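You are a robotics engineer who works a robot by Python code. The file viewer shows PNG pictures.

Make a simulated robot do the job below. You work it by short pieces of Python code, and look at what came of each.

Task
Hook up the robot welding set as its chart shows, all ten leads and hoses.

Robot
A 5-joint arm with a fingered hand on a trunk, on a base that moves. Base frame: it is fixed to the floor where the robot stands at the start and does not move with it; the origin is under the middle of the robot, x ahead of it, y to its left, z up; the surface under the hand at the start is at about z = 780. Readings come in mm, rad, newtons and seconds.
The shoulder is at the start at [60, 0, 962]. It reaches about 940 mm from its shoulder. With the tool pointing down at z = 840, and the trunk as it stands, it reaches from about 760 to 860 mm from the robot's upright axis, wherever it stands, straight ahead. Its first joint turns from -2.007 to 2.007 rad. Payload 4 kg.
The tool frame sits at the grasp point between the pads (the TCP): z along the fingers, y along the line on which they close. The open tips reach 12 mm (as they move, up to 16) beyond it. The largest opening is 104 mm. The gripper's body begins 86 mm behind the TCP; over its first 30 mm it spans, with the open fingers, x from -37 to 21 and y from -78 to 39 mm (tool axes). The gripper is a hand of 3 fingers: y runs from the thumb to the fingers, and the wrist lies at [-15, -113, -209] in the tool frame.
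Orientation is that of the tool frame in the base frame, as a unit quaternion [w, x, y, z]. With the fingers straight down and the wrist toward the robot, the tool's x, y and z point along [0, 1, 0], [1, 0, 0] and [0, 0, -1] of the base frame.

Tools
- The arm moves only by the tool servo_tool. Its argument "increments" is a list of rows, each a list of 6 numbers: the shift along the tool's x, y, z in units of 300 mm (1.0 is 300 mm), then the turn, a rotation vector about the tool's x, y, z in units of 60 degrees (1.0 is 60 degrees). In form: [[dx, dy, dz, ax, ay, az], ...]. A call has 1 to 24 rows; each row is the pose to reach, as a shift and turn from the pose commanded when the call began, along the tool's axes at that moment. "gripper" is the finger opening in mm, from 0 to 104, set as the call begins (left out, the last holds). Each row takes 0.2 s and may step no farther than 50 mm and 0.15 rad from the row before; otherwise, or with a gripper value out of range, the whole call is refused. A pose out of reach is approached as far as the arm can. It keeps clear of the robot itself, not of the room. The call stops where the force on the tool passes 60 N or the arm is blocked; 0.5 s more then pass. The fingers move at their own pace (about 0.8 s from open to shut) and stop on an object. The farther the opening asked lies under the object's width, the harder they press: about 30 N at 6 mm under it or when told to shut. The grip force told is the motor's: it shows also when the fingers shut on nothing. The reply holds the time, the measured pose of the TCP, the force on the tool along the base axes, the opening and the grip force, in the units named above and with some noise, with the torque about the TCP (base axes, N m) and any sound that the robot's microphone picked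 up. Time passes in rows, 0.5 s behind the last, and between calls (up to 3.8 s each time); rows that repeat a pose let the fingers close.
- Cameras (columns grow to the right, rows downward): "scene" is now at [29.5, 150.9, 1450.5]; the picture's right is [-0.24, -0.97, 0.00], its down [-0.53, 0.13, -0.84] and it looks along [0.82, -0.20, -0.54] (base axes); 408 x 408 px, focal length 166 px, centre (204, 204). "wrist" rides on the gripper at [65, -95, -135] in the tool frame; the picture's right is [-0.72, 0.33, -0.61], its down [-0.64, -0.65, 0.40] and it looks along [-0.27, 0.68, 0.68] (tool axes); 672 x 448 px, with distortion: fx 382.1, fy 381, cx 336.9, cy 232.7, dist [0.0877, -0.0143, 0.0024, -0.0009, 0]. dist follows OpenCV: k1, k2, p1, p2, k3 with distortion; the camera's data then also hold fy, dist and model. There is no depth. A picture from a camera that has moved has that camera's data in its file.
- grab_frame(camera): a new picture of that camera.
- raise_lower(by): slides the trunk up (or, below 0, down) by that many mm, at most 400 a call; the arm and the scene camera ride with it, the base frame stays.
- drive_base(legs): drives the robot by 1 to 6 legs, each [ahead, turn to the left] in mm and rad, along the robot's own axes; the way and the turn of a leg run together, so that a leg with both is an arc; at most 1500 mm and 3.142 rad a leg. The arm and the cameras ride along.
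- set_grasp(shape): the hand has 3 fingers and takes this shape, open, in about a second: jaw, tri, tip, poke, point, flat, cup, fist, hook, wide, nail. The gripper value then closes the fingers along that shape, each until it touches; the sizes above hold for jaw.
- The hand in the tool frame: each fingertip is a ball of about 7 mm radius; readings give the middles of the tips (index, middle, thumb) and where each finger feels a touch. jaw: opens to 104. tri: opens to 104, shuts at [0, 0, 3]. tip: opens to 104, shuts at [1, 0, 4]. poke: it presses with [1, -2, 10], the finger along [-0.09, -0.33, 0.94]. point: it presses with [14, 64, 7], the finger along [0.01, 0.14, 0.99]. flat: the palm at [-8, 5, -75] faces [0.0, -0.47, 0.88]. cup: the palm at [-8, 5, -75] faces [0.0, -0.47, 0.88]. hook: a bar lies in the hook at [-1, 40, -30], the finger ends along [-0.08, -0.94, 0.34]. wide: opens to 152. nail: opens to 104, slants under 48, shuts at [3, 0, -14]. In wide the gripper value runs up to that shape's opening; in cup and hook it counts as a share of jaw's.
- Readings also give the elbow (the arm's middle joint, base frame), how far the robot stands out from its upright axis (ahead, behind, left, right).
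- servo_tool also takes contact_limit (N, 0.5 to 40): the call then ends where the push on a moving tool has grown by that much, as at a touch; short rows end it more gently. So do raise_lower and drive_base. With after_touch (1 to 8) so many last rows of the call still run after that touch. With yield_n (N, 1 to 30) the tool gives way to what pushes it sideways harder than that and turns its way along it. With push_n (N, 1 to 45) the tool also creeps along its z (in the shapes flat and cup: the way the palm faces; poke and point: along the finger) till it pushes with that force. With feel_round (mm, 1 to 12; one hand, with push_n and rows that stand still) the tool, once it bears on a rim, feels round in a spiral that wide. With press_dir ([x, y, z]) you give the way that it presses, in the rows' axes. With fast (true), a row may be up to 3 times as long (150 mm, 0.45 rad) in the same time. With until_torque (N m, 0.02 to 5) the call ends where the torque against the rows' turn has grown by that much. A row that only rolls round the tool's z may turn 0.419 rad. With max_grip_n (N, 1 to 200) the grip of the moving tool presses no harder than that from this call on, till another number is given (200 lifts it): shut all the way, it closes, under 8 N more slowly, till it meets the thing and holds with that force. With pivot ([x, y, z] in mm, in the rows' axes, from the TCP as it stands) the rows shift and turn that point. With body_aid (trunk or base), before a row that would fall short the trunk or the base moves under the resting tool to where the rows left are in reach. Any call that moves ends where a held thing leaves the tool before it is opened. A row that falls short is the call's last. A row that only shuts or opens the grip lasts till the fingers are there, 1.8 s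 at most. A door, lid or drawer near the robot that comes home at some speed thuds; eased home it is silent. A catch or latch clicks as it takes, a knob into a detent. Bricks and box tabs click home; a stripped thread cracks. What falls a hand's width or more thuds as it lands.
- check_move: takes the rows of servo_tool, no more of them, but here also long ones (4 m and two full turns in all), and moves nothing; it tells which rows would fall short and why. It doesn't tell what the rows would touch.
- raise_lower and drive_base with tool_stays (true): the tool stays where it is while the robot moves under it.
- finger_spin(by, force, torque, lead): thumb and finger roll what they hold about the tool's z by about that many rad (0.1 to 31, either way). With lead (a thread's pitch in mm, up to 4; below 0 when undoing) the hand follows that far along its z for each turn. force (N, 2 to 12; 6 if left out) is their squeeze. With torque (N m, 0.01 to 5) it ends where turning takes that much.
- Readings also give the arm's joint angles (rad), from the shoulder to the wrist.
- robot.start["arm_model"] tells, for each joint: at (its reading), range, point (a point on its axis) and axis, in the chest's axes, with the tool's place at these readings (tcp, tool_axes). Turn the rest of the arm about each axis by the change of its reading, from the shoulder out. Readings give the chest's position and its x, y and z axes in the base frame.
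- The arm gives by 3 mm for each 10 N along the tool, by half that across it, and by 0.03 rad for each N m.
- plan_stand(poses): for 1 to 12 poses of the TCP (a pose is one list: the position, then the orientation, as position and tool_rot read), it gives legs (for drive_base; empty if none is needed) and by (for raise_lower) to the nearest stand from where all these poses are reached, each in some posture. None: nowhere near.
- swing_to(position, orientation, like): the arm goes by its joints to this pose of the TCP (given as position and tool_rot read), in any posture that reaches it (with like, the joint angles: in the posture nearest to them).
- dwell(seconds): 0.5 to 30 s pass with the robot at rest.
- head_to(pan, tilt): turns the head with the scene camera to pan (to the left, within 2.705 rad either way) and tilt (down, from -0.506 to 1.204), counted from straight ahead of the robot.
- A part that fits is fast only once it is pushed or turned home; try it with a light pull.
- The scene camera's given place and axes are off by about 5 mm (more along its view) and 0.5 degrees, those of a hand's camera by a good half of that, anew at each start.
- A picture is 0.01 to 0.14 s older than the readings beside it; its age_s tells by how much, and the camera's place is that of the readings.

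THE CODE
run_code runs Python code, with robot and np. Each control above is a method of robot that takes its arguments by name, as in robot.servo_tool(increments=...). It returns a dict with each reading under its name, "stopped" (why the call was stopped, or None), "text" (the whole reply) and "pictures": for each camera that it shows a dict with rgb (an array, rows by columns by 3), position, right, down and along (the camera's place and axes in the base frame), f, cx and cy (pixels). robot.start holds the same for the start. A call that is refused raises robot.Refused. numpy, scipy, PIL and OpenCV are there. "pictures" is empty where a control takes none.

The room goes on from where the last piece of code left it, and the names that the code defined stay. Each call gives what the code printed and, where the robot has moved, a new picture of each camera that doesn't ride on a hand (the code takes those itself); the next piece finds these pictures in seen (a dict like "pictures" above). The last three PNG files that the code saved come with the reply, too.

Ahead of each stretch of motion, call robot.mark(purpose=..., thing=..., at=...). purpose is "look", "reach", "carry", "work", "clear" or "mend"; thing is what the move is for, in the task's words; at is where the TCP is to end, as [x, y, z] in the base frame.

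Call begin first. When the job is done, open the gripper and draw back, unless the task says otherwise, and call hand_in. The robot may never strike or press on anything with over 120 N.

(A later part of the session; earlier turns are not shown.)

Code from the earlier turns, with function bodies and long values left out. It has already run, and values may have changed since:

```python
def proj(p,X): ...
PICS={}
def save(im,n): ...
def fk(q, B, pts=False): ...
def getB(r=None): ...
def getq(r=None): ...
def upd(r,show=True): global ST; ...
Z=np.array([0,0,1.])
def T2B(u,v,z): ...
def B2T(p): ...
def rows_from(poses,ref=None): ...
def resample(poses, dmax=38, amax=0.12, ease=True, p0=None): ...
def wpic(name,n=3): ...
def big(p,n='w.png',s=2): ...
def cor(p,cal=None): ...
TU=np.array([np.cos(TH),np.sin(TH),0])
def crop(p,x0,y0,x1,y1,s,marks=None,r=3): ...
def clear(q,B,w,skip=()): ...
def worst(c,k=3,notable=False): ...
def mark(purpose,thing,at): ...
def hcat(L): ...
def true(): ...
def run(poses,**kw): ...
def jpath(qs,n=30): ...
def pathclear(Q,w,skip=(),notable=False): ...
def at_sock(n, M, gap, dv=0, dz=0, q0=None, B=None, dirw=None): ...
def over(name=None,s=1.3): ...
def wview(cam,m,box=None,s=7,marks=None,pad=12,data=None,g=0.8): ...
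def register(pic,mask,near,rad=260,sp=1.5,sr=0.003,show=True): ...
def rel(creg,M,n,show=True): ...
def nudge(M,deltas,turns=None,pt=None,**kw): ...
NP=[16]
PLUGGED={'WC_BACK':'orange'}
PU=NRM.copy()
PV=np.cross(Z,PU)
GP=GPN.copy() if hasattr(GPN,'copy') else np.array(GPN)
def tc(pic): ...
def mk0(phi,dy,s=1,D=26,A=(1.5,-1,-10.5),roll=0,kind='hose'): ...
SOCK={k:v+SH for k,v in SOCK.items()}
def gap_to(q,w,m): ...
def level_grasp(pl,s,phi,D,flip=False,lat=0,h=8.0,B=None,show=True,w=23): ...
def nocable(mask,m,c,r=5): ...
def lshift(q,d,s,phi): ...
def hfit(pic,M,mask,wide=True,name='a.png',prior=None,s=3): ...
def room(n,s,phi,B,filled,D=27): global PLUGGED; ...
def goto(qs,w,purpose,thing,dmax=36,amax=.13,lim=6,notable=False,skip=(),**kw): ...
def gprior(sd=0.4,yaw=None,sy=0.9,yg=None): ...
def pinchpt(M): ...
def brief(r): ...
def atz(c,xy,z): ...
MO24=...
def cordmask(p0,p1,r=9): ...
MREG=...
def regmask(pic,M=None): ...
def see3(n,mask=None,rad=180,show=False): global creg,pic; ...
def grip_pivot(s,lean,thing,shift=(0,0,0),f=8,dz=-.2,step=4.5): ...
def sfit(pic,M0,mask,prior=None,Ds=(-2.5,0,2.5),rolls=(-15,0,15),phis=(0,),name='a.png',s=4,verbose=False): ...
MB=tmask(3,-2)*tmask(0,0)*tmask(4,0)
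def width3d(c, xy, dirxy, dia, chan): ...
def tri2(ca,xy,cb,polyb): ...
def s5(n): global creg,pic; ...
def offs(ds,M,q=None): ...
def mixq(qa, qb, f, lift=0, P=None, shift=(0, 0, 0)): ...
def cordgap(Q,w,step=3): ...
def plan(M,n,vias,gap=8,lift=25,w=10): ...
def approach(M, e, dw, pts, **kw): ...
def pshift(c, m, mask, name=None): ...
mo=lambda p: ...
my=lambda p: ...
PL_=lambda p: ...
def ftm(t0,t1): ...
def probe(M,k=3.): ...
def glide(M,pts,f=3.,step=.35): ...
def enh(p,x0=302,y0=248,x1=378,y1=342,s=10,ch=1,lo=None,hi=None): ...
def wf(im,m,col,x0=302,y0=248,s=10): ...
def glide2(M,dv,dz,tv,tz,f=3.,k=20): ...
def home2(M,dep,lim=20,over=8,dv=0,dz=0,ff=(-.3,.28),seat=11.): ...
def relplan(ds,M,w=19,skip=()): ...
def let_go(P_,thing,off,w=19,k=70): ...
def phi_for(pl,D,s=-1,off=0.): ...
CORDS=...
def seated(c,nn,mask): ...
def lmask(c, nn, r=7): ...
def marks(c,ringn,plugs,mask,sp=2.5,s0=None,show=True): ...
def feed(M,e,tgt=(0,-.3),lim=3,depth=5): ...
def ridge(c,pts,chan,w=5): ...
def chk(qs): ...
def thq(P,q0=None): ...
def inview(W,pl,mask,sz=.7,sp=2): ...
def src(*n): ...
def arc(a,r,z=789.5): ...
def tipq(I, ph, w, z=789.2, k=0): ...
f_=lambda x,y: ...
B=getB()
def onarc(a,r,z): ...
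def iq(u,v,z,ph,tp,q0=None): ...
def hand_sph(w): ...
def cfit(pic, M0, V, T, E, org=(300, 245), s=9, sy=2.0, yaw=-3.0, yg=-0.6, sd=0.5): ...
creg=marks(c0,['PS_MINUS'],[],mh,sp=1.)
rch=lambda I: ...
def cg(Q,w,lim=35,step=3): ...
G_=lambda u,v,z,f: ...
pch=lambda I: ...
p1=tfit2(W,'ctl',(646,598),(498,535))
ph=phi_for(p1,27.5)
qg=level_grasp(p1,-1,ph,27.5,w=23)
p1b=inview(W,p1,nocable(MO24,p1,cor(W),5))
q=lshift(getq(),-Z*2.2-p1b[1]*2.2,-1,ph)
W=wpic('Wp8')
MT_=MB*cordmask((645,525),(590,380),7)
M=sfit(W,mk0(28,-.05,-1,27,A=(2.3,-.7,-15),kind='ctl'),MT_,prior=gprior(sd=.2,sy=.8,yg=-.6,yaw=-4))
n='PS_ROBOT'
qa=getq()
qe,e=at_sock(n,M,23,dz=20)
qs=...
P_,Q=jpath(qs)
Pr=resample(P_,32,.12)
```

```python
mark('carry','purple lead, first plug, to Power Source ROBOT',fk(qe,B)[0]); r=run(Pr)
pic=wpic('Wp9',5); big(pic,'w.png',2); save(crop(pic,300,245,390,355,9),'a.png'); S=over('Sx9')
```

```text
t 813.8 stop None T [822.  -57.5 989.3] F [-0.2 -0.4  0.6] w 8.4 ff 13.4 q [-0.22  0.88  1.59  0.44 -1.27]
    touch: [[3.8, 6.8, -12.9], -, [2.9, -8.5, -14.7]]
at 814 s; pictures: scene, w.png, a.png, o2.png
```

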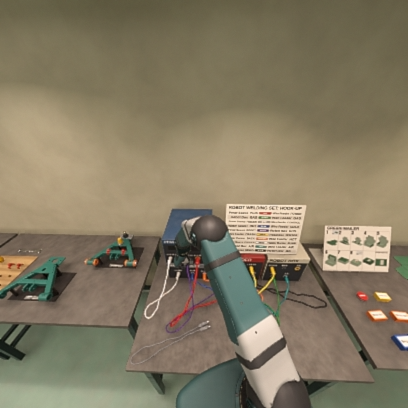

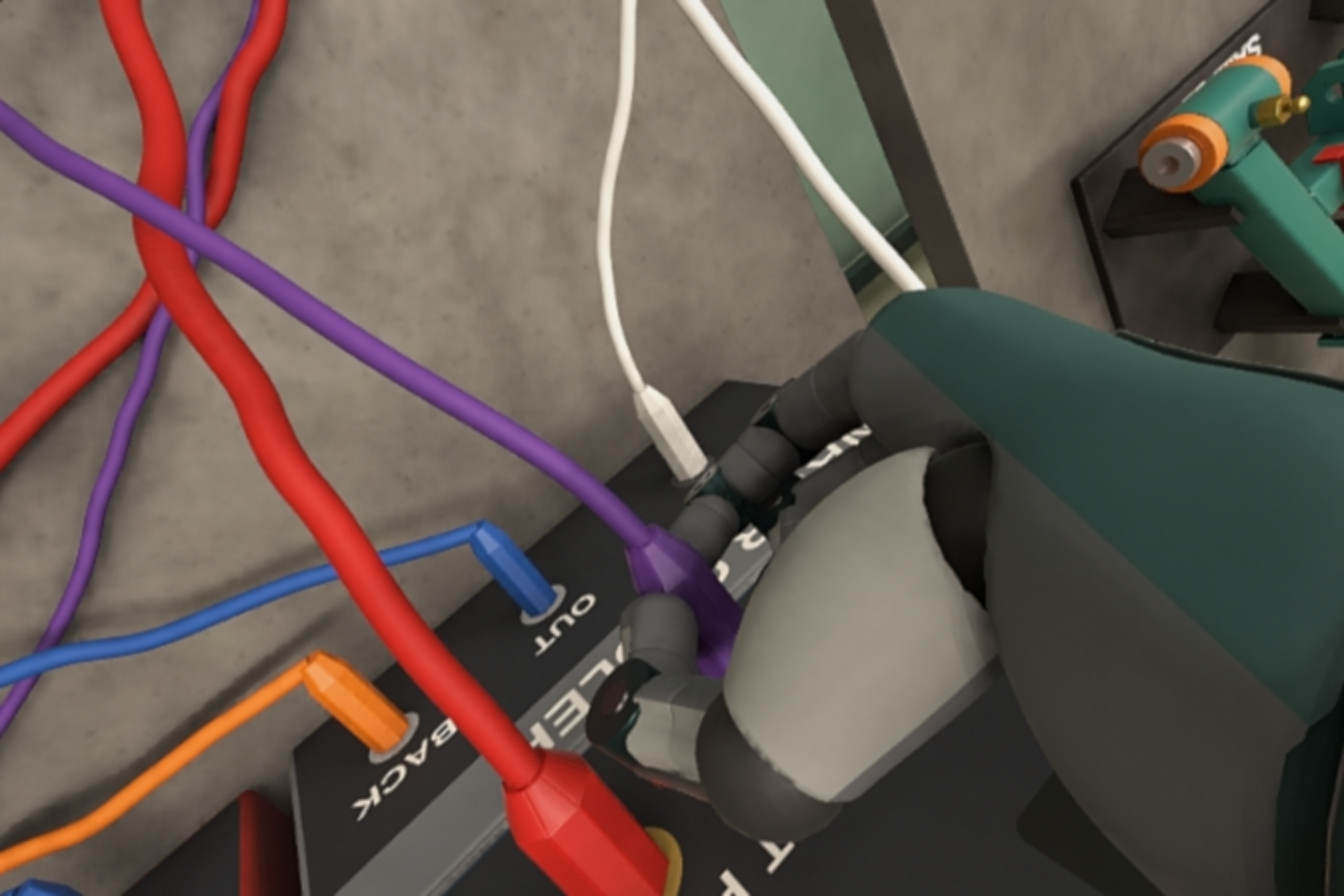

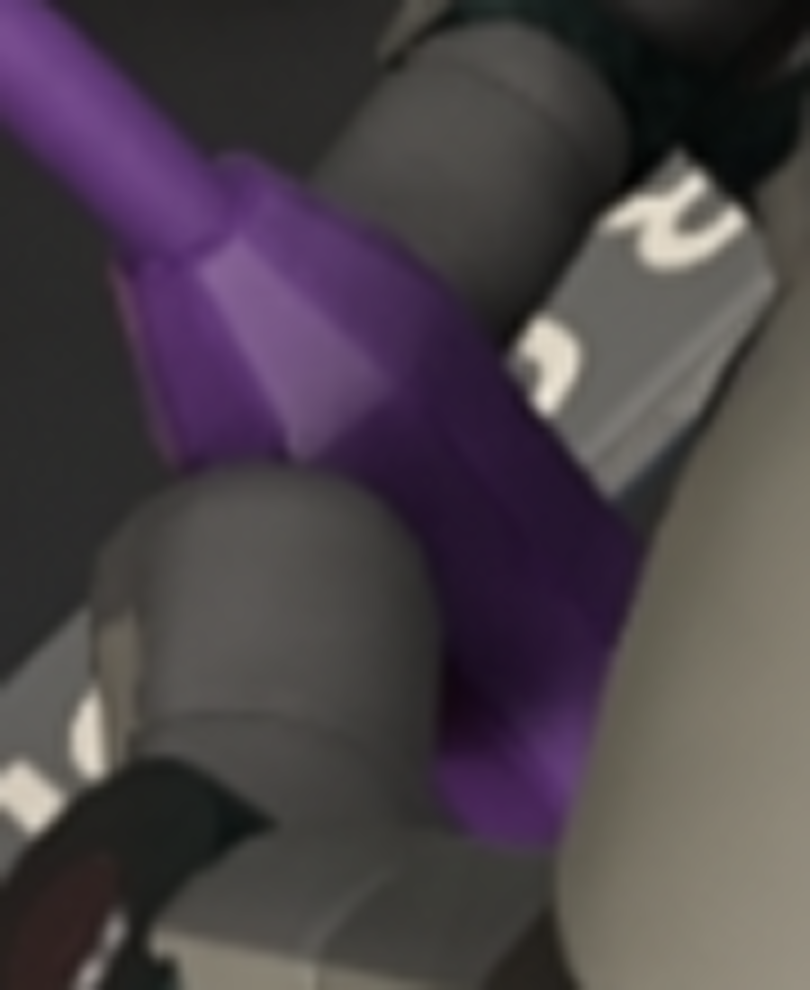

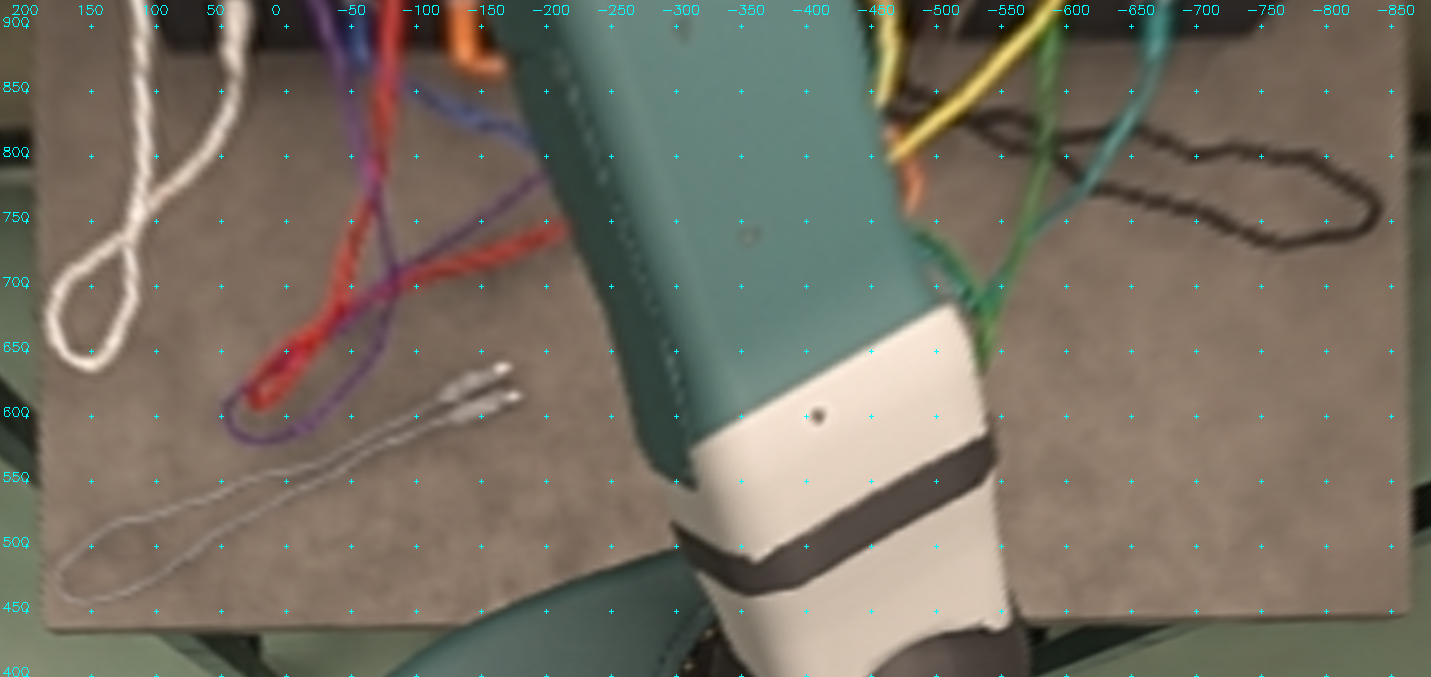

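```python
MT_=MB*cordmask((635,530),(480,420),7)
M=sfit(pic,M,MT_,prior=gprior(sd=.2,sy=2,yg=-.6,yaw=-4),phis=(-4,0,4),name='b.png')
V=[(178,465),(300,465),(400,392),(452,290)]; T=[(125,280),(200,265),(240,235),(262,168)]; E=[(3,(640,545)),(3,(560,440))]
Mc=cfit(pic,M,V,T,E,sy=3,yaw=-4); save(hcat([wview(tc(pic),m,box=(300,245,390,355),s=7) for m in (M,Mc)]),'w.png')
c=cor(pic); mh=regmask(pic,M); cr=register(pic,mh,SOCK[n],rad=200); rel(cr,M,n); rel(cr,Mc,n)
q,e_=at_sock(n,M,-11.3); print(worst(clear(q,B,10),3))
```

```text
[(np.float64(0.5), [-36.8, -0.0, -2.9]), (np.float64(0.5), [-36.6, 0.1, -2.8]), (np.float64(0.5), [-36.8, -0.0, -3.1]), (np.float64(0.5), [-36.4, 0.3, -2.8])]
   cost 0.52   A [  2.9  -0.6 -14.1] D 30.3 phi 14.3 yaw -2.5 tip [-37.5  -1.   -3.8]
cost 11.3 sd [0.68 0.59 0.84 2.22 2.43 2.02]   A [  2.7  -0.6 -14.6] D 28.8 phi 18.6 yaw 0.7 tip [-35.2   1.   -1.8]
reg [2.1 1.7 1. ] [ 0.05 -0.02 -0.08] sd [0.2 0.1 0.2] 2795 2.9
   tip(depth,left,up) [-21.    2.7  14.7] dir [2.7 1. ]
   tip(depth,left,up) [-22.7   3.   11.5] dir [ 2.8 -4.2]
[('PS', 7.9, 36), ('PS_PLUS', 18.1, 27), ('PS_COOLER', 45.0, 9)]
at 814 s; pictures: b.png, w.png
```

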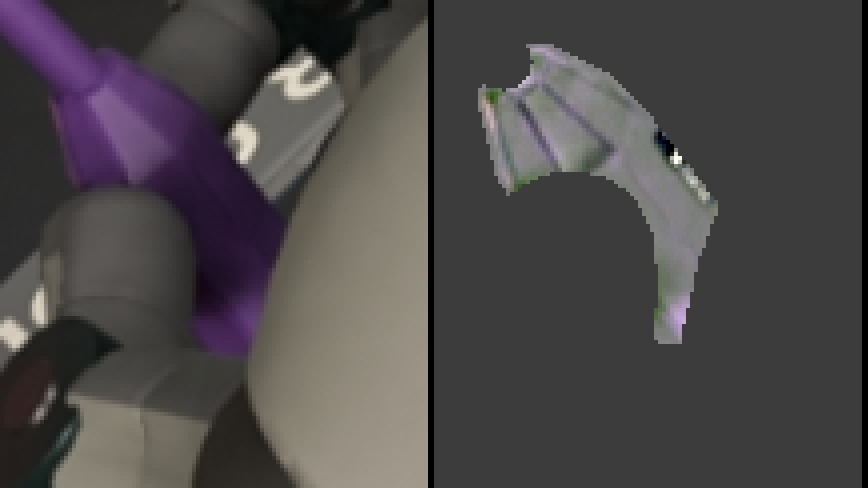

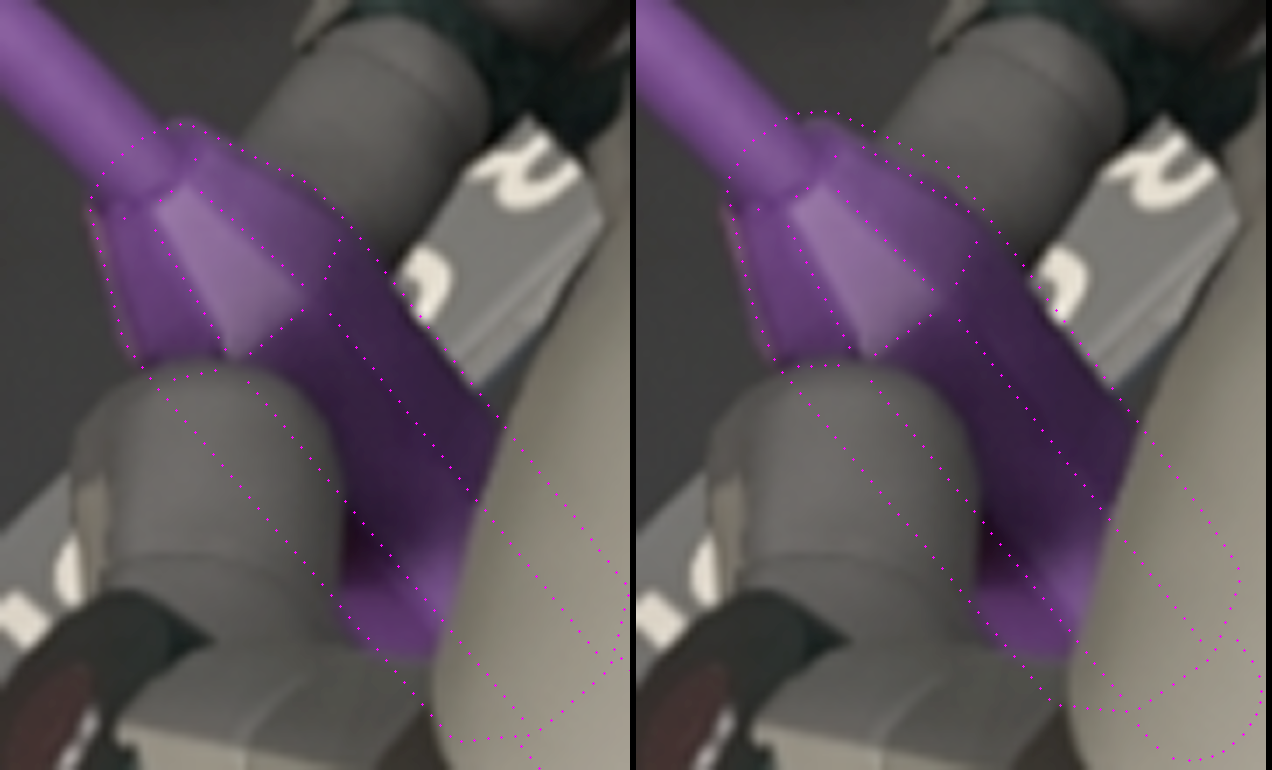

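```python
p,R,e=rel(cr,M,n); SHB=cr['position']-c['position']; REF=[pic,M]; d=R@M[1]; dw=np.degrees([d@PV,d[2]])
LM={'PS_PLUS':seated(cr,'PS_PLUS',MREG)}
r=approach(M,e,dw+[0,1.5],[(-9,0,4),(-4,0,0)])
M_,e,dw=see3(n,rad=170,show=True); big(pic,'w.png',2); save(wview(tc(pic),M,box=(300,245,390,355),s=6),'a.png'); rel(creg,M,n)
Mh=hfit(pic,M,MT_,wide=False,prior=gprior(sd=.2,sy=2,yg=-.6,yaw=-4),name=None); rel(creg,Mh,n)
```

```text
tip(depth,left,up) [-21.    2.7  14.7] dir [2.7 1. ]
    PS_PLUS 0.78 [-0.7  0.3  0. ] [-0.  -0.4]
t 815.5 stop None T [841.2 -57.9 977.9] F [-1.1 -0.1 -0.5] w 8.9 ff 14.0 q [-0.2   0.96  1.45  0.55 -1.24]
    touch: [[3.8, 6.6, -12.8], -, [3.6, -8.9, -15.1]]
   track [0.06 0.01 0.35 3.03] res 1.27 tip [-37.5  -1.1  -3.5]
reg [3.2 2.  0.7] [-0.04  0.03 -0.06] sd [0.2 0.1 0.3] 2178 3.6
   tip(depth,left,up) [-1.1  0.5  0.4] dir [-0.2 -2. ]
   tip(depth,left,up) [-1.1  0.7  0.6] dir [ 0.  -1.7]
   cost 0.43   A [  3.   -0.6 -13.7] D 29.6 phi 18.6 yaw 1.5 tip [-35.7   1.6  -0.6]
   tip(depth,left,up) [-2.2  1.  -3.7] dir [ 0.8 -7.3]
at 815 s; pictures: scene, w.png, a.png
```

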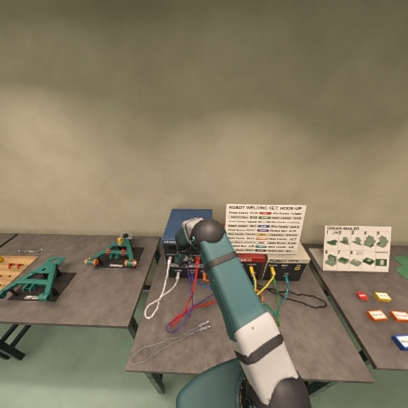

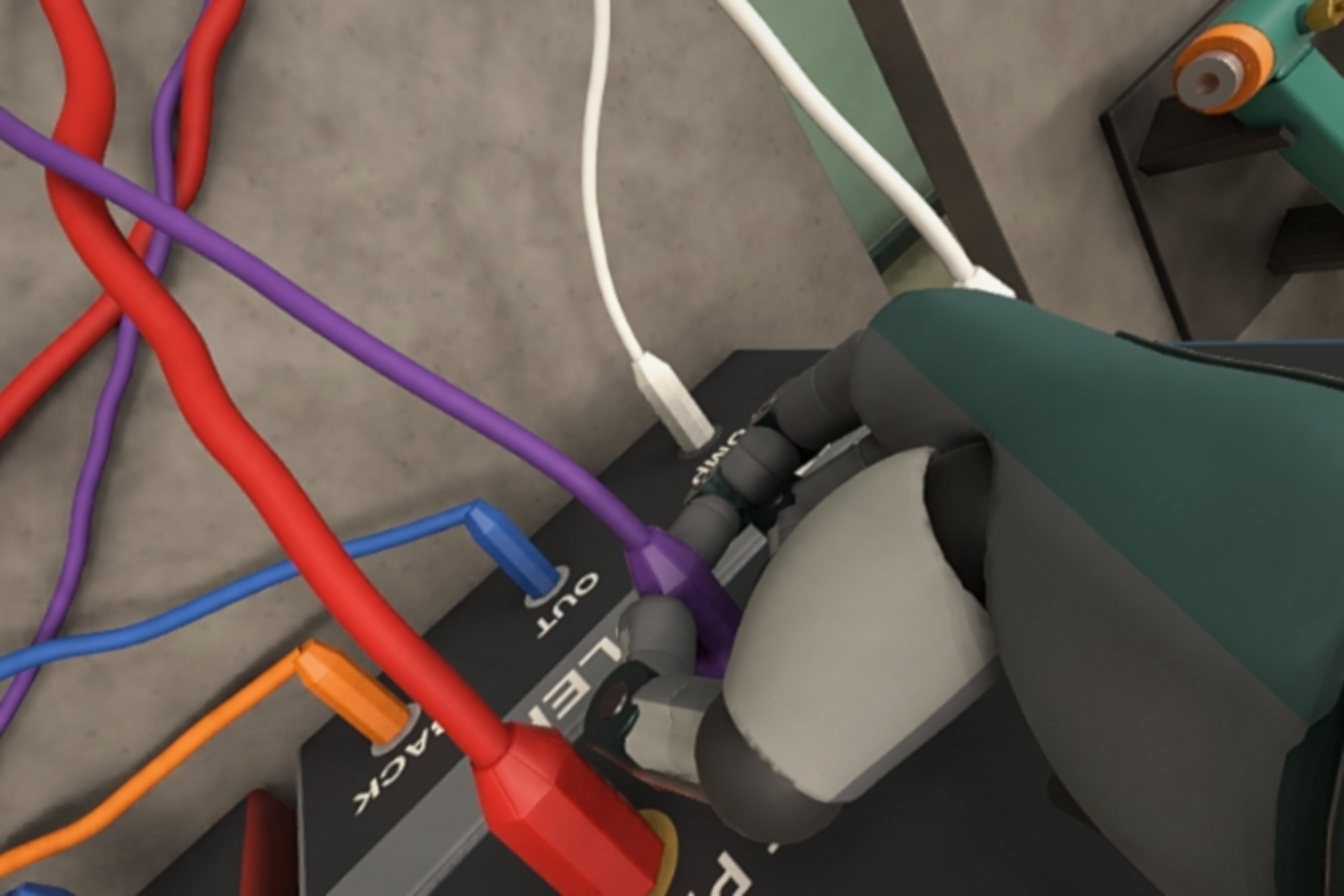

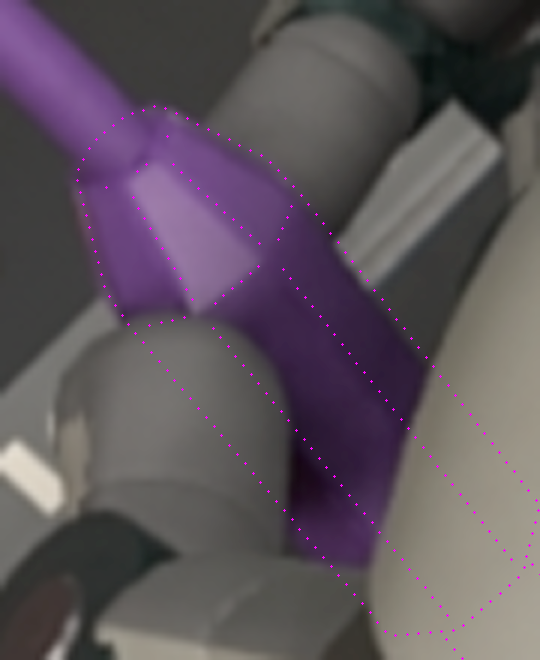

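```python
mark('work','purple lead, first plug, into ROBOT',SOCK[n]-PU*20)
p,R,e=rel(creg,M,n); p0=true()[0]; r=nudge(M,[(-.3,-.7,-.4)]+[(k,-.7,-.4) for k in np.r_[np.arange(.3,3.6,.55),4.3,5.2,6.2]],contact_limit=4); print(B2T(true()[0]-p0).round(1)); M_,e,dw=see3(n,rad=170,show=True)
```

```text
tip(depth,left,up) [-1.1  0.7  0.6] dir [ 0.  -1.7]
t 817.8 stop stopped in row 9: the force on the tool changed by as much a T [842.6 -59.3 976.2] F [-0.9 -0.1  0.4] w 8.9 ff 22.4 q [-0.19  0.97  1.44  0.55 -1.25]
    touch: [[3.8, 7.3, -14.4], -, [2.2, -8.2, -15.1]]
[ 1.5 -0.1  0.3]
   track [ 1.02 -0.05 -2.53 -0.06] res 2.02 tip [-38.9  -0.9  -5.3]
reg [ 3.3  0.7 -0.1] [ 0.05  0.01 -0.  ] sd [0.2 0.1 0.3] 2329 3.9
   tip(depth,left,up) [1.5 0.3 1.7] dir [1.5 0.4]
at 818 s; pictures: scene
```

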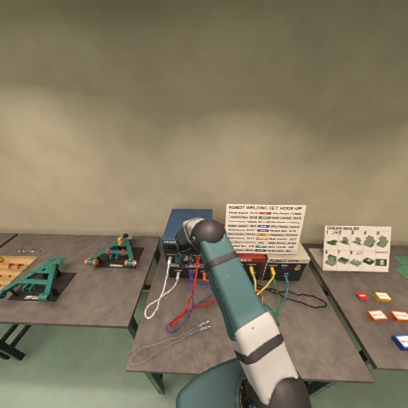

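```python
p0=true()[0]; R0=fk(getq(),getB())[1]; r=nudge(M,[(0,0,0)]*8,push_n=6,press_dir=[float(x) for x in R0.T@PU]); print(B2T(true()[0]-p0).round(1),B2T(r['ft_force']).round(2),B2T(r['wrist_torque']).round(3)); M_,e,dw=see3(n,rad=170,show=True)
save(hcat([crop(PICS['V%d'%(NP[0]-k)],300,245,390,355,6) for k in (2,1,0)]),'w.png')
```

```text
t 819.7 stop None T [847.8 -58.1 976.5] F [-4.3 -0.2 -2.8] w 8.7 ff 30.3 q [-0.19  0.98  1.42  0.56 -1.25]
    touch: [[2.6, 6.8, -13.6], -, [3.3, -9.2, -15.1]]
[ 6.  -1.  -1.1] [-4.33 -0.23 -2.8 ] [-0.005 -0.019  0.05 ]
   track [-0.2  -0.86 -0.04  3.03] res 1.88 tip [-37.5  -1.   -4.7]
reg [2.8 1.3 1.1] [ 0.22 -0.04  0.03] sd [0.2 0.1 0.2] 2697 4.1
   tip(depth,left,up) [ 5.8 -0.6  0.8] dir [ 0.2 -1.7]
at 820 s; pictures: scene, w.png
```

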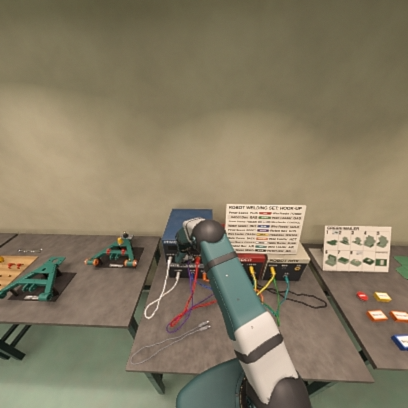

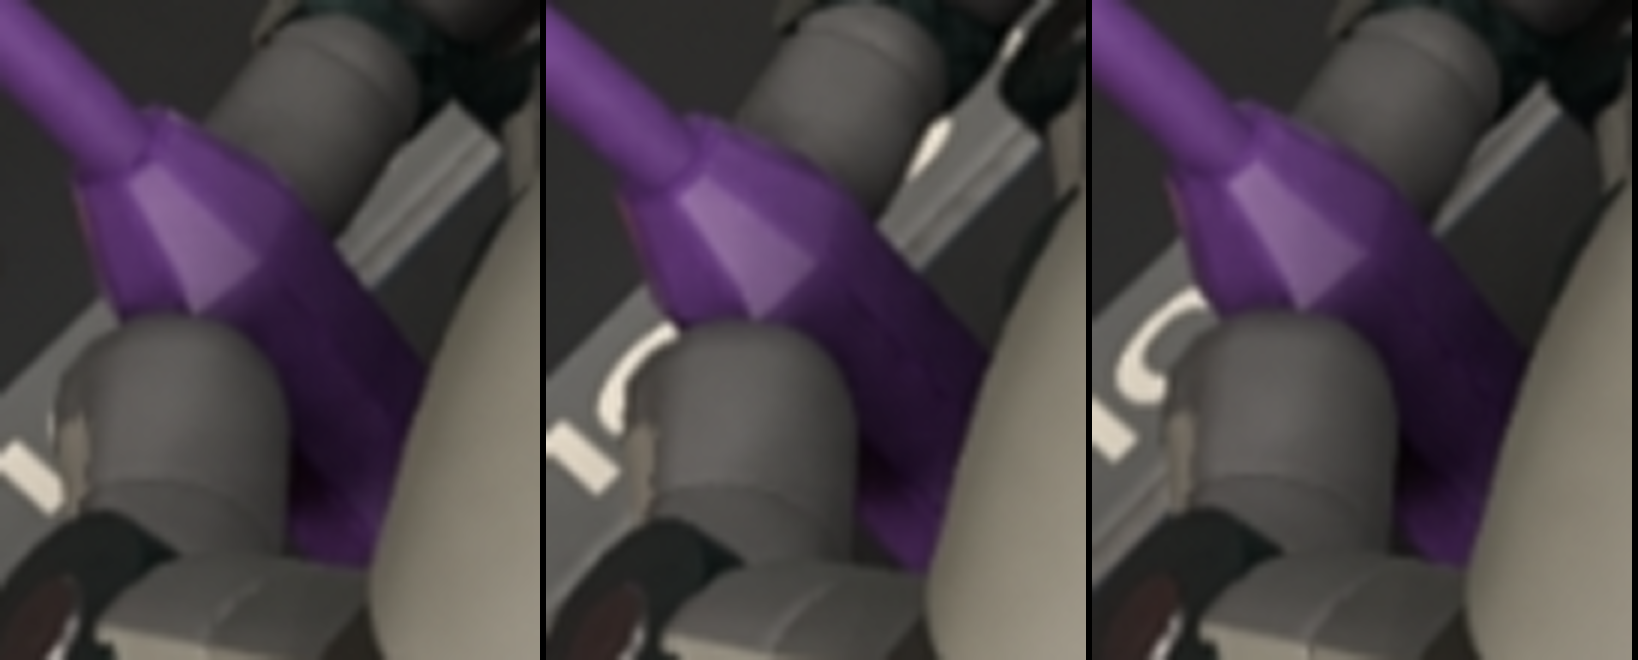

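```python
M=M_; r=home2(M,e[0],dv=.5,dz=-1.6,over=7)
```

```text
t 821.2 stop None T [852.6 -61.3 977.6] F [-23.2   4.5  -6.4] w 9.4 ff 30.1 q [-0.18  1.    1.39  0.58 -1.27]
    touch: [[2.4, 8.6, -12.2], -, [5.5, -8.6, -15.8]]
None [-0.11 -0.18  0.21]
at 821 s; pictures: scene
```

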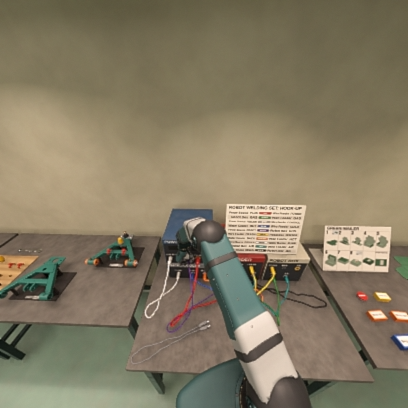

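```python
M=REF[1]; M_,e,dw=see3(n,rad=170,show=True); big(pic,'w.png',2)
Mh=sfit(pic,M_,MT_,prior=gprior(sd=.5,sy=4,yg=-.6,yaw=-3),Ds=(-2,0),rolls=(-8,0,8)); p,R,e=rel(creg,Mh,n); A=p+R@pinchpt(Mh)-SOCK[n]; print('pinch',np.round([A@PU,A@PV,A[2]],1))
r=upd(robot.dwell(seconds=.5),False); brief(r)
```

```text
track [-2.42 -1.97 -0.75  4.81] res 2.06 tip [-35.8  -0.9  -6.8]
reg [1.9 1.4 0.7] [ 0.01  0.07 -0.1 ] sd [0.2 0.1 0.2] 3193 4.1
   tip(depth,left,up) [ 7.9 -0.4  2.4] dir [ 0.9 -1.4]
    [(np.float64(0.41), [-33.6, 3.0, -3.6]), (np.float64(0.41), [-33.7, 3.1, -3.6]), (np.float64(0.41), [-33.6, 3.1, -3.5]), (np.float64(0.41), [-33.8, 2.8, -3.9])]
   cost 0.48   A [  2.6  -0.1 -15. ] D 24.8 phi 24.4 yaw 9.9 tip [-29.5   6.8  -0.2]
   tip(depth,left,up) [ 2.9  1.5 -8.3] dir [  4.4 -16.9]
pinch [-31.4  -1.2   2.3]
t 821.7 stop None T [853.1 -61.6 977.8] F [-23.5   5.   -6.6] w 9.5 ff 30.0 q [-0.18  1.    1.39  0.58 -1.27]
    touch: [[3.3, 8.5, -12.6], -, [5.3, -7.0, -16.2]]
at 822 s; pictures: scene, w.png, a.png
```

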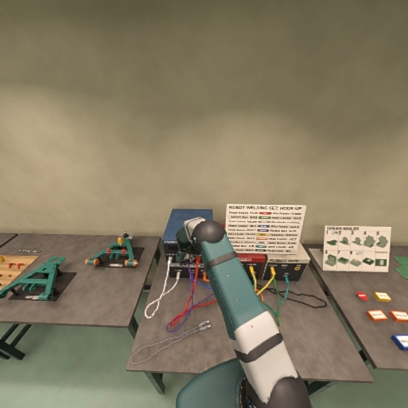

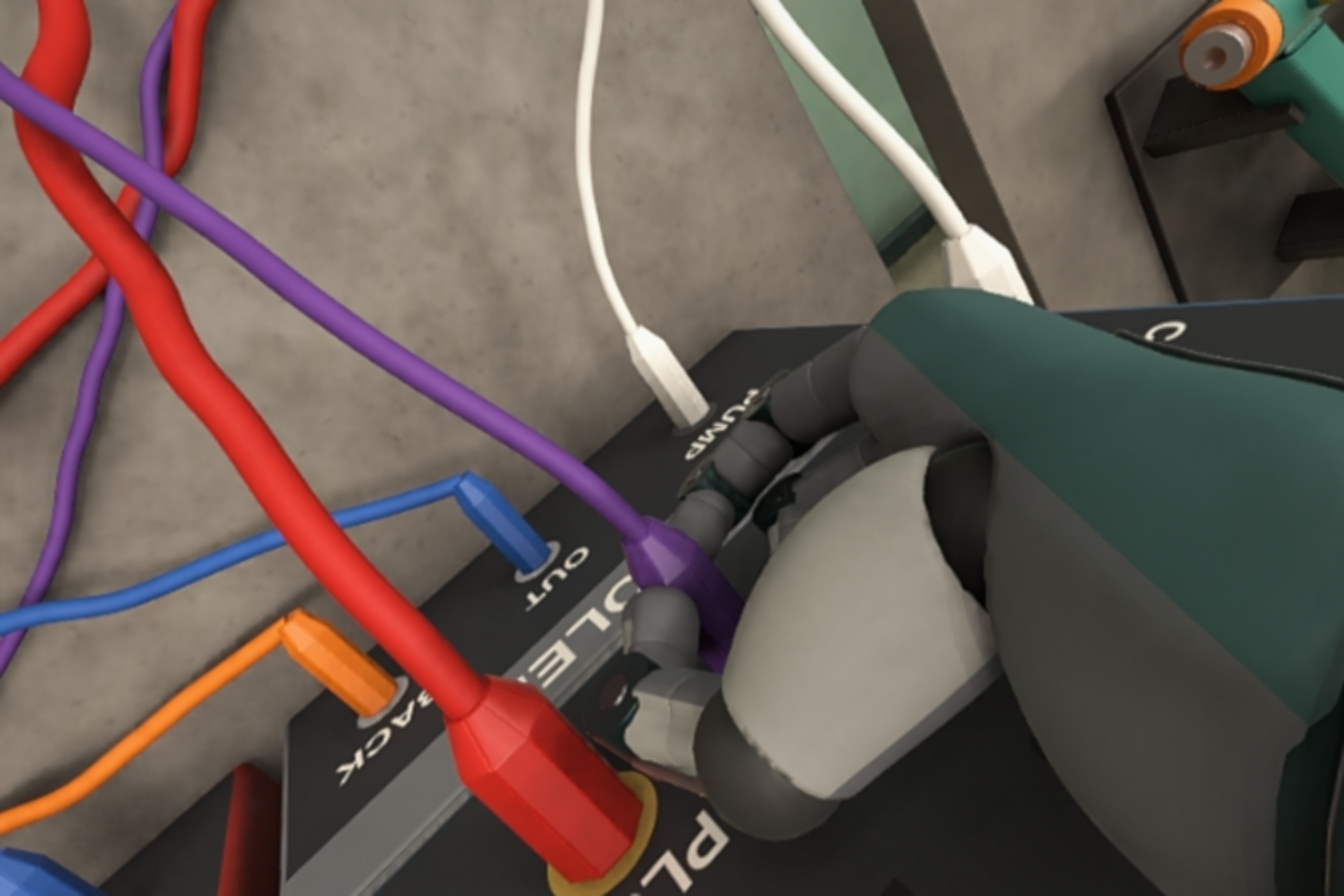

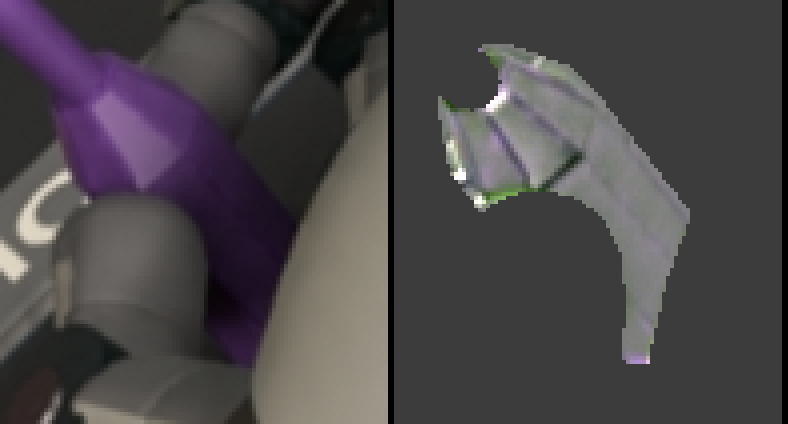

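```python
M=M_; r=nudge(M,[(-.8,.6,-1),(-1.2,1.2,-2),(-1.2,1.8,-3),(-.5,2,-3.4),(0,2,-3.4),(0,2,-3.4)]); print(r.get('heard')); M_,e,dw=see3(n,rad=170,show=True)
```

```text
t 823.1 stop None T [856.5 -60.4 974.5] F [-13.8   2.   -2.4] w 9.6 ff 30.2 q [-0.18  1.    1.38  0.58 -1.26]
    touch: [[4.0, 8.2, -13.6], -, [4.9, -7.4, -15.3]]
    heard: snap
snap
   track [-3.95 -3.16 -0.8   9.4 ] res 2.48 tip [-34.6  -0.8  -8.3]
reg [3. 2. 1.] [ 0.19 -0.03 -0.01] sd [0.1 0.  0.1] 3299 3.9
   tip(depth,left,up) [10.8 -0.2  1.4] dir [ 0.8 -1.1]
at 823 s; pictures: scene
```

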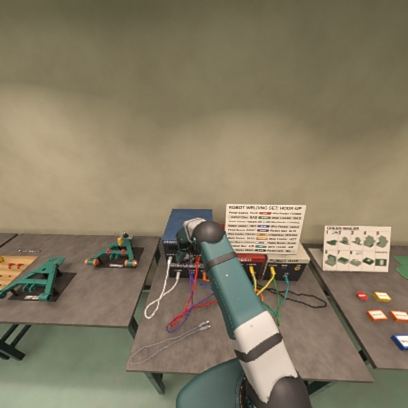

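```python
PLUGGED['PS_ROBOT']='purple'; c=cor(pic)
print([width3d(c,xy,d_,5.3,pch) for xy,d_ in [((560,465),(.8,.6)),((400,355),(.8,.6)),((240,245),(.8,.6)),((90,135),(.8,.6))]])
CORDS['pur1']=([(835,-49,987),(800,-55,992),(760,-68,990),(725,-82,975),(680,-85,920),(630,-55,840),(590,0,795)],3)
M=REF[1]; ql=G_(722,-222,872,8)
qs=offs([(-6,4,6),(-14,11,21),(-32,14,52)],M); qs+=[mixq(qs[-1],ql,.25,P=(780,-130,1062)),mixq(qs[-1],ql,.7,P=(728,-225,985)),ql]
P_,Q=jpath(qs); print(cg(Q,19),pathclear(Q[50:],19),[round(clear(x,B,19)['PS_ROBOT'][0],1) for x in Q[:100:10]])
```

```text
[(array([808., -57., 993.]), np.float64(13.8)), (array([776., -66., 980.]), np.float64(14.3)), (array([745., -72., 964.]), np.float64(14.4)), (array([716., -78., 946.]), np.float64(14.4))]
{'red1': ((22.5, 26), 0), 'pur1': ((6.6, 0), 9)} [('PS', 48.8, (36, 0)), ('PS_ROBOT', 54.5, (2, 0)), ('PS_PLUS', 60.3, (2, 32))] [np.float64(-2.3), np.float64(-1.1), np.float64(9.9), np.float64(28.0), np.float64(42.5), np.float64(54.2), np.float64(63.9), np.float64(73.3), np.float64(80.4), np.float64(91.5)]
at 823 s; pictures: none, as the robot has not moved
```

```python
CORDS['pur1']=([(835,-49,987),(808,-57,993),(776,-66,980),(745,-72,964),(716,-78,946),(670,-80,890),(630,-55,840),(590,0,795)],3)
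P1,Q1=jpath(qs[:3]); r=let_go(P1,'purple lead',-PU*4+PV*.8-Z*.8,w=19)
r=goto(qs[3:],16,'reach','purple lead, cord near its second plug')
W=wpic('Wq0'); big(W,'w.png',2); S=over('Sx10')
```

```text
t 825.6 stop None T [ 829.2  -44.4 1024.7] F [ 0.8 -0.5 -0.8] w 18.9 ff 0.0 q [-0.23  0.86  1.5   0.61 -1.22]
path [('PS_ROBOT', 34.7, (0, 0)), ('PS', 36.3, (46, 0)), ('PS_COOLER', 59.0, (6, 0))]
t 828.9 stop None T [ 723.5 -228.9  856.7] F [ 0.1 -0.1  0.1] w 16.1 ff 0.1 q [ 0.12  1.06  2.22 -0.8  -0.24]
at 829 s; pictures: scene, w.png, o2.png
```

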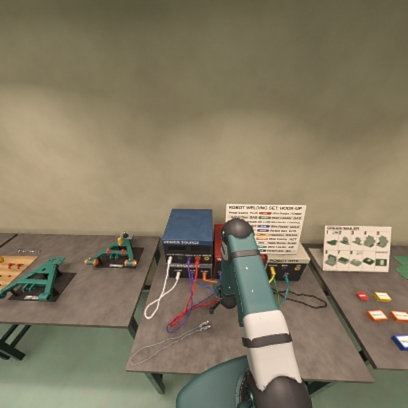

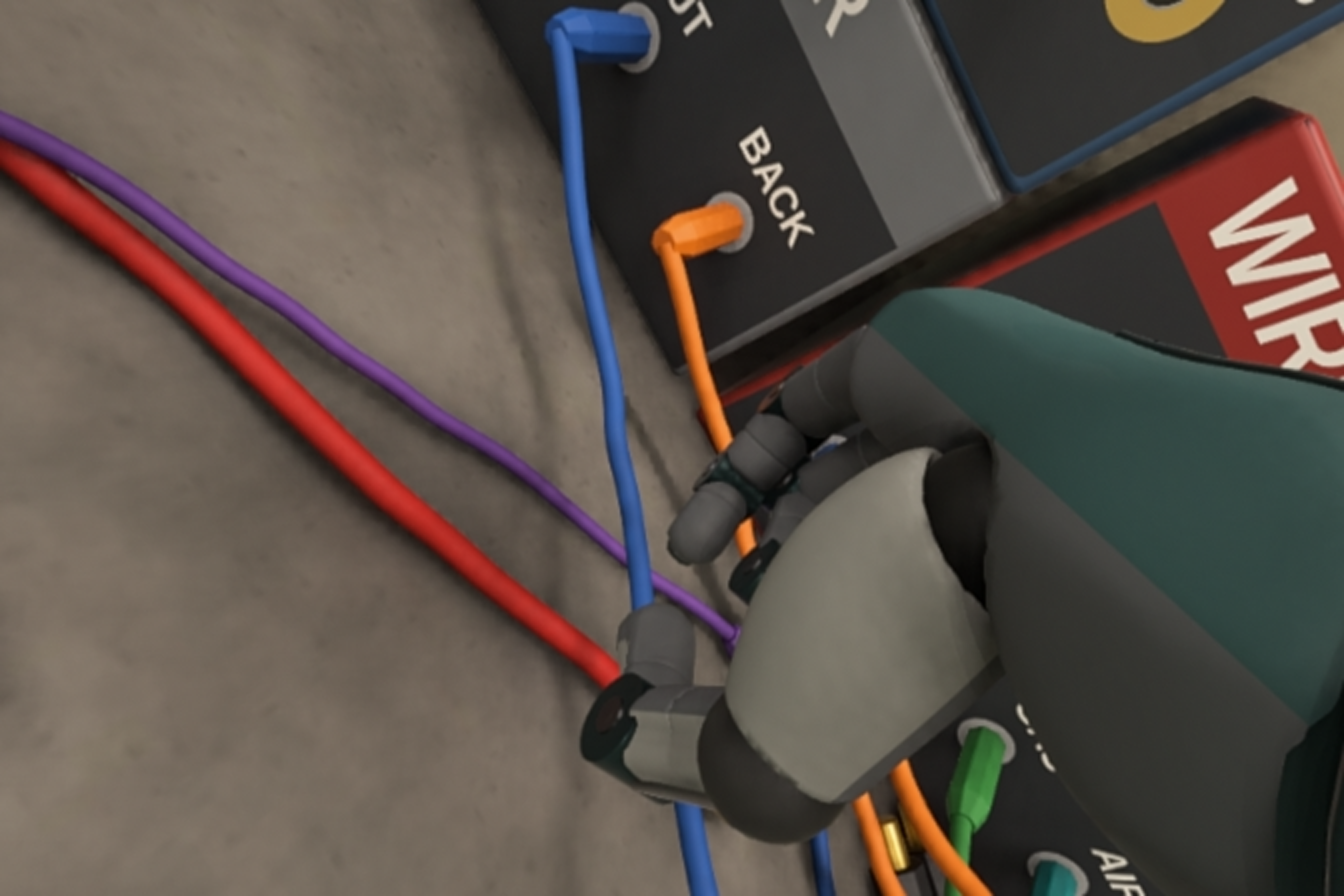

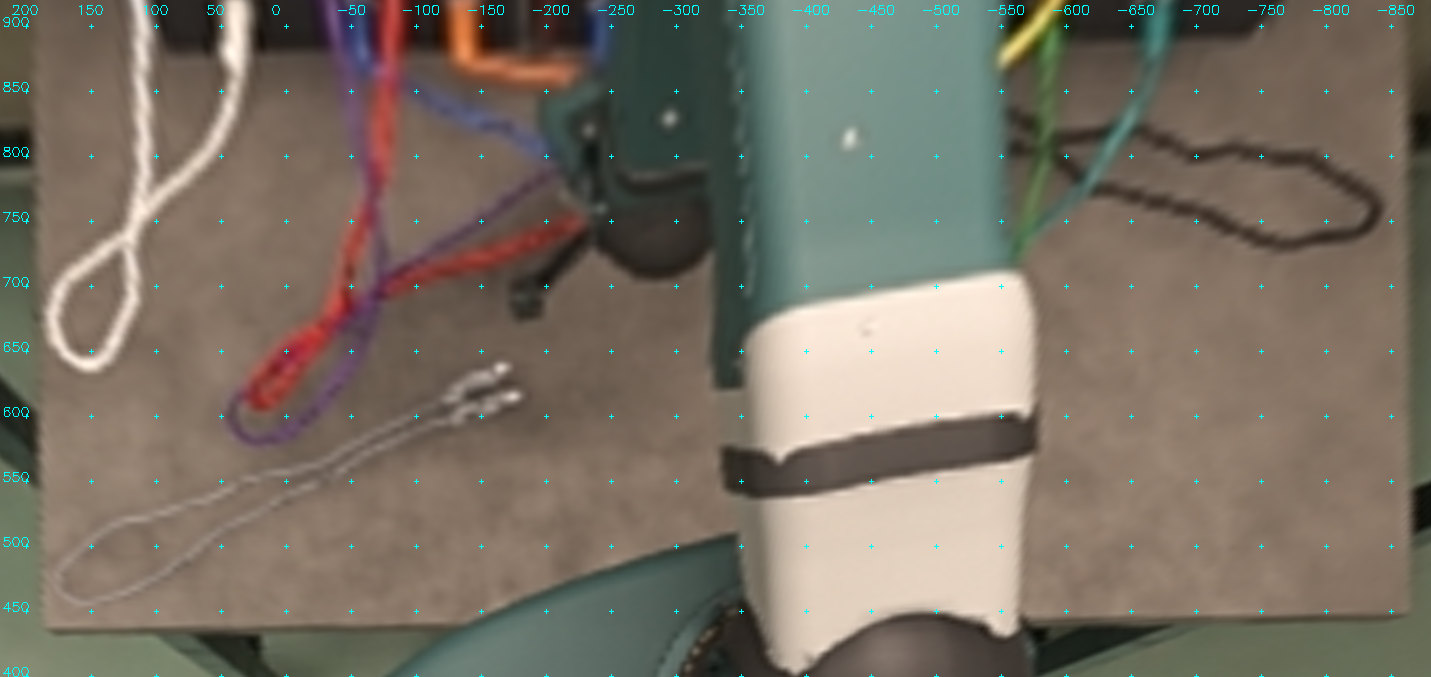

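```python
c=cor(W); cb=cor(PICS['Wp5']); pp=[(60,0),(150,35),(300,85),(450,140),(600,210),(740,295),(830,345)]; pr2=[(150,0),(300,100),(450,190),(600,280),(770,390),(850,440)]
PP=[tri2(c,xy,cb,pp) for xy in [(10,125),(130,198),(240,275),(340,348),(440,420),(520,470),(600,535)]]; print([(x[0].tolist(),x[1]) for x in PP],np.array(atz(c,(735,635),788)))
PR=[tri2(c,xy,cb,pr2) for xy in [(20,170),(150,265),(280,385),(400,505),(510,595)]]; print([(x[0].tolist(),x[1]) for x in PR])
```

```text
[([688.0, -67.0, 794.0], np.float64(0.1)), ([700.0, -88.0, 799.0], np.float64(0.1)), ([709.0, -112.0, 804.0], np.float64(0.1)), ([722.0, -135.0, 805.0], np.float64(0.6)), ([742.0, -162.0, 800.0], np.float64(0.8)), ([762.0, -186.0, 796.0], np.float64(0.4)), ([791.0, -221.0, 783.0], np.float64(18.5))] [ 824. -286.  788.]
[([689.0, -72.0, 785.0], np.float64(0.5)), ([703.0, -97.0, 784.0], np.float64(0.1)), ([711.0, -136.0, 790.0], np.float64(0.9)), ([719.0, -179.0, 796.0], np.float64(1.1)), ([735.0, -217.0, 796.0], np.float64(0.2))]
at 829 s; pictures: none, as the robot has not moved
```

```python
ph=10; qs=[G_(735,-200,835,ph),G_(752,-190,817,ph),G_(761,-186,805,ph),G_(762,-186,795,ph)]
P_,Q=jpath(qs); print(cg(Q,18),pathclear(Q,18)); mark('reach','purple lead, cord near its second plug',fk(qs[-1],B)[0])
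r=run(resample(P_,8,.06),gripper=18,contact_limit=4)
W=wpic('Wq1'); big(W,'w.png',2); p,R=true(); print(B2T(p+R@GP))
c=cor(W); print(proj(c,[p+R@GP])*2)
```

```text
{'blue': ((-13.0, 20), 111), 'redA': ((14.1, 24), 120), 'oback': ((27.0, 6), 114)} [('table', 5.7, (0, 120)), ('WC_BACK', 36.1, (6, 107)), ('WF_COLD', 59.4, (36, 120))]
t 833.4 stop None T [ 764.1 -190.5  781.9] F [-0.3  0.2 -0.1] w 18.2 ff 0.0 q [ 0.05  1.3   1.92 -0.74 -0.28]
[ 762.29  -187.28   796.192]
[[682.093 589.721]]
at 833 s; pictures: scene, w.png
```

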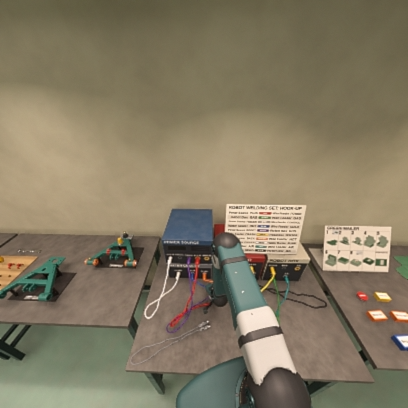

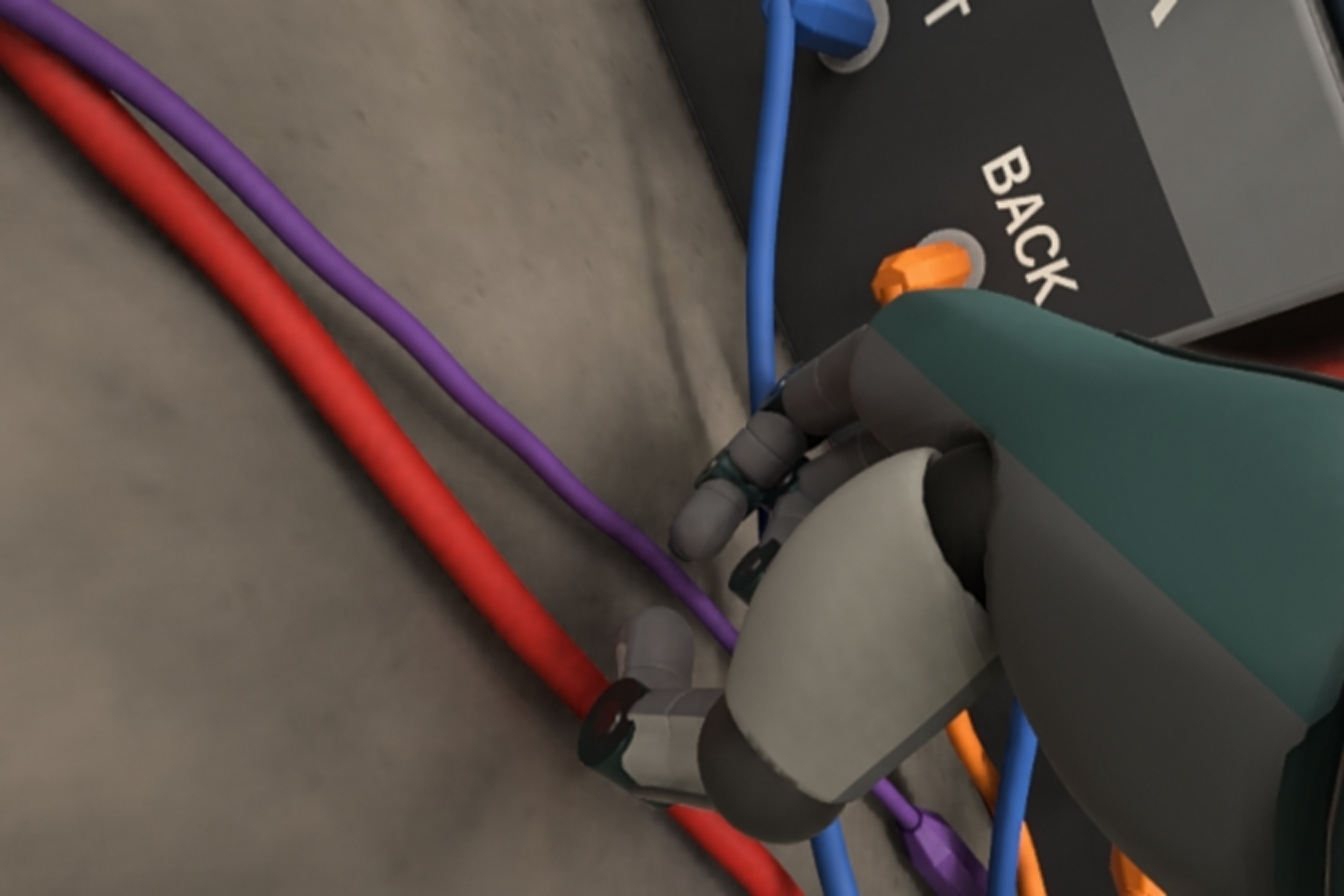

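```python
pq=[(240,275),(340,348),(440,420),(520,470),(600,535),(680,598),(735,635)]
X=[tri2(c,xy,cor(PICS['Wq0']),pq) for xy in [(620,528),(680,583),(725,635)]]; print(X, np.array(atz(c,(918,822),790)))
dz=float(np.clip(X[1][0][2]-B2T(p+R@GP)[2]-1,-6,2)); du=float(np.clip(X[1][0][0]-B2T(p+R@GP)[0],-4,4)); print(dz,du)
if abs(dz)>1.5: r=run(resample(jpath([lshift(getq(),Z*dz+TU*du,-1,ph)])[0],3,.05))
r=upd(robot.servo_tool(increments=[[0]*6]*2,gripper=0,max_grip_n=12),False); brief(r)
W=wpic('Wq2'); save(crop(W,250,200,450,400,4),'w.png')
```

```text
[(array([ 726., -165.,  820.]), np.float64(0.1)), (array([ 751., -183.,  806.]), np.float64(0.1)), (array([ 769., -202.,  797.]), np.float64(0.0))] [ 825. -286.  790.]
2.0 -4.0
t 834.3 stop None T [ 758.2 -188.1  781.5] F [-0.1 -1.1 -0.1] w 18.2 ff 0.0 q [ 0.04  1.3   1.93 -0.75 -0.28]
t 836.2 stop None T [ 758.4 -188.   781.5] F [0. 0. 0.] w 0.0 ff 12.2 q [ 0.04  1.3   1.93 -0.75 -0.28]
at 836 s; pictures: scene, w.png
```

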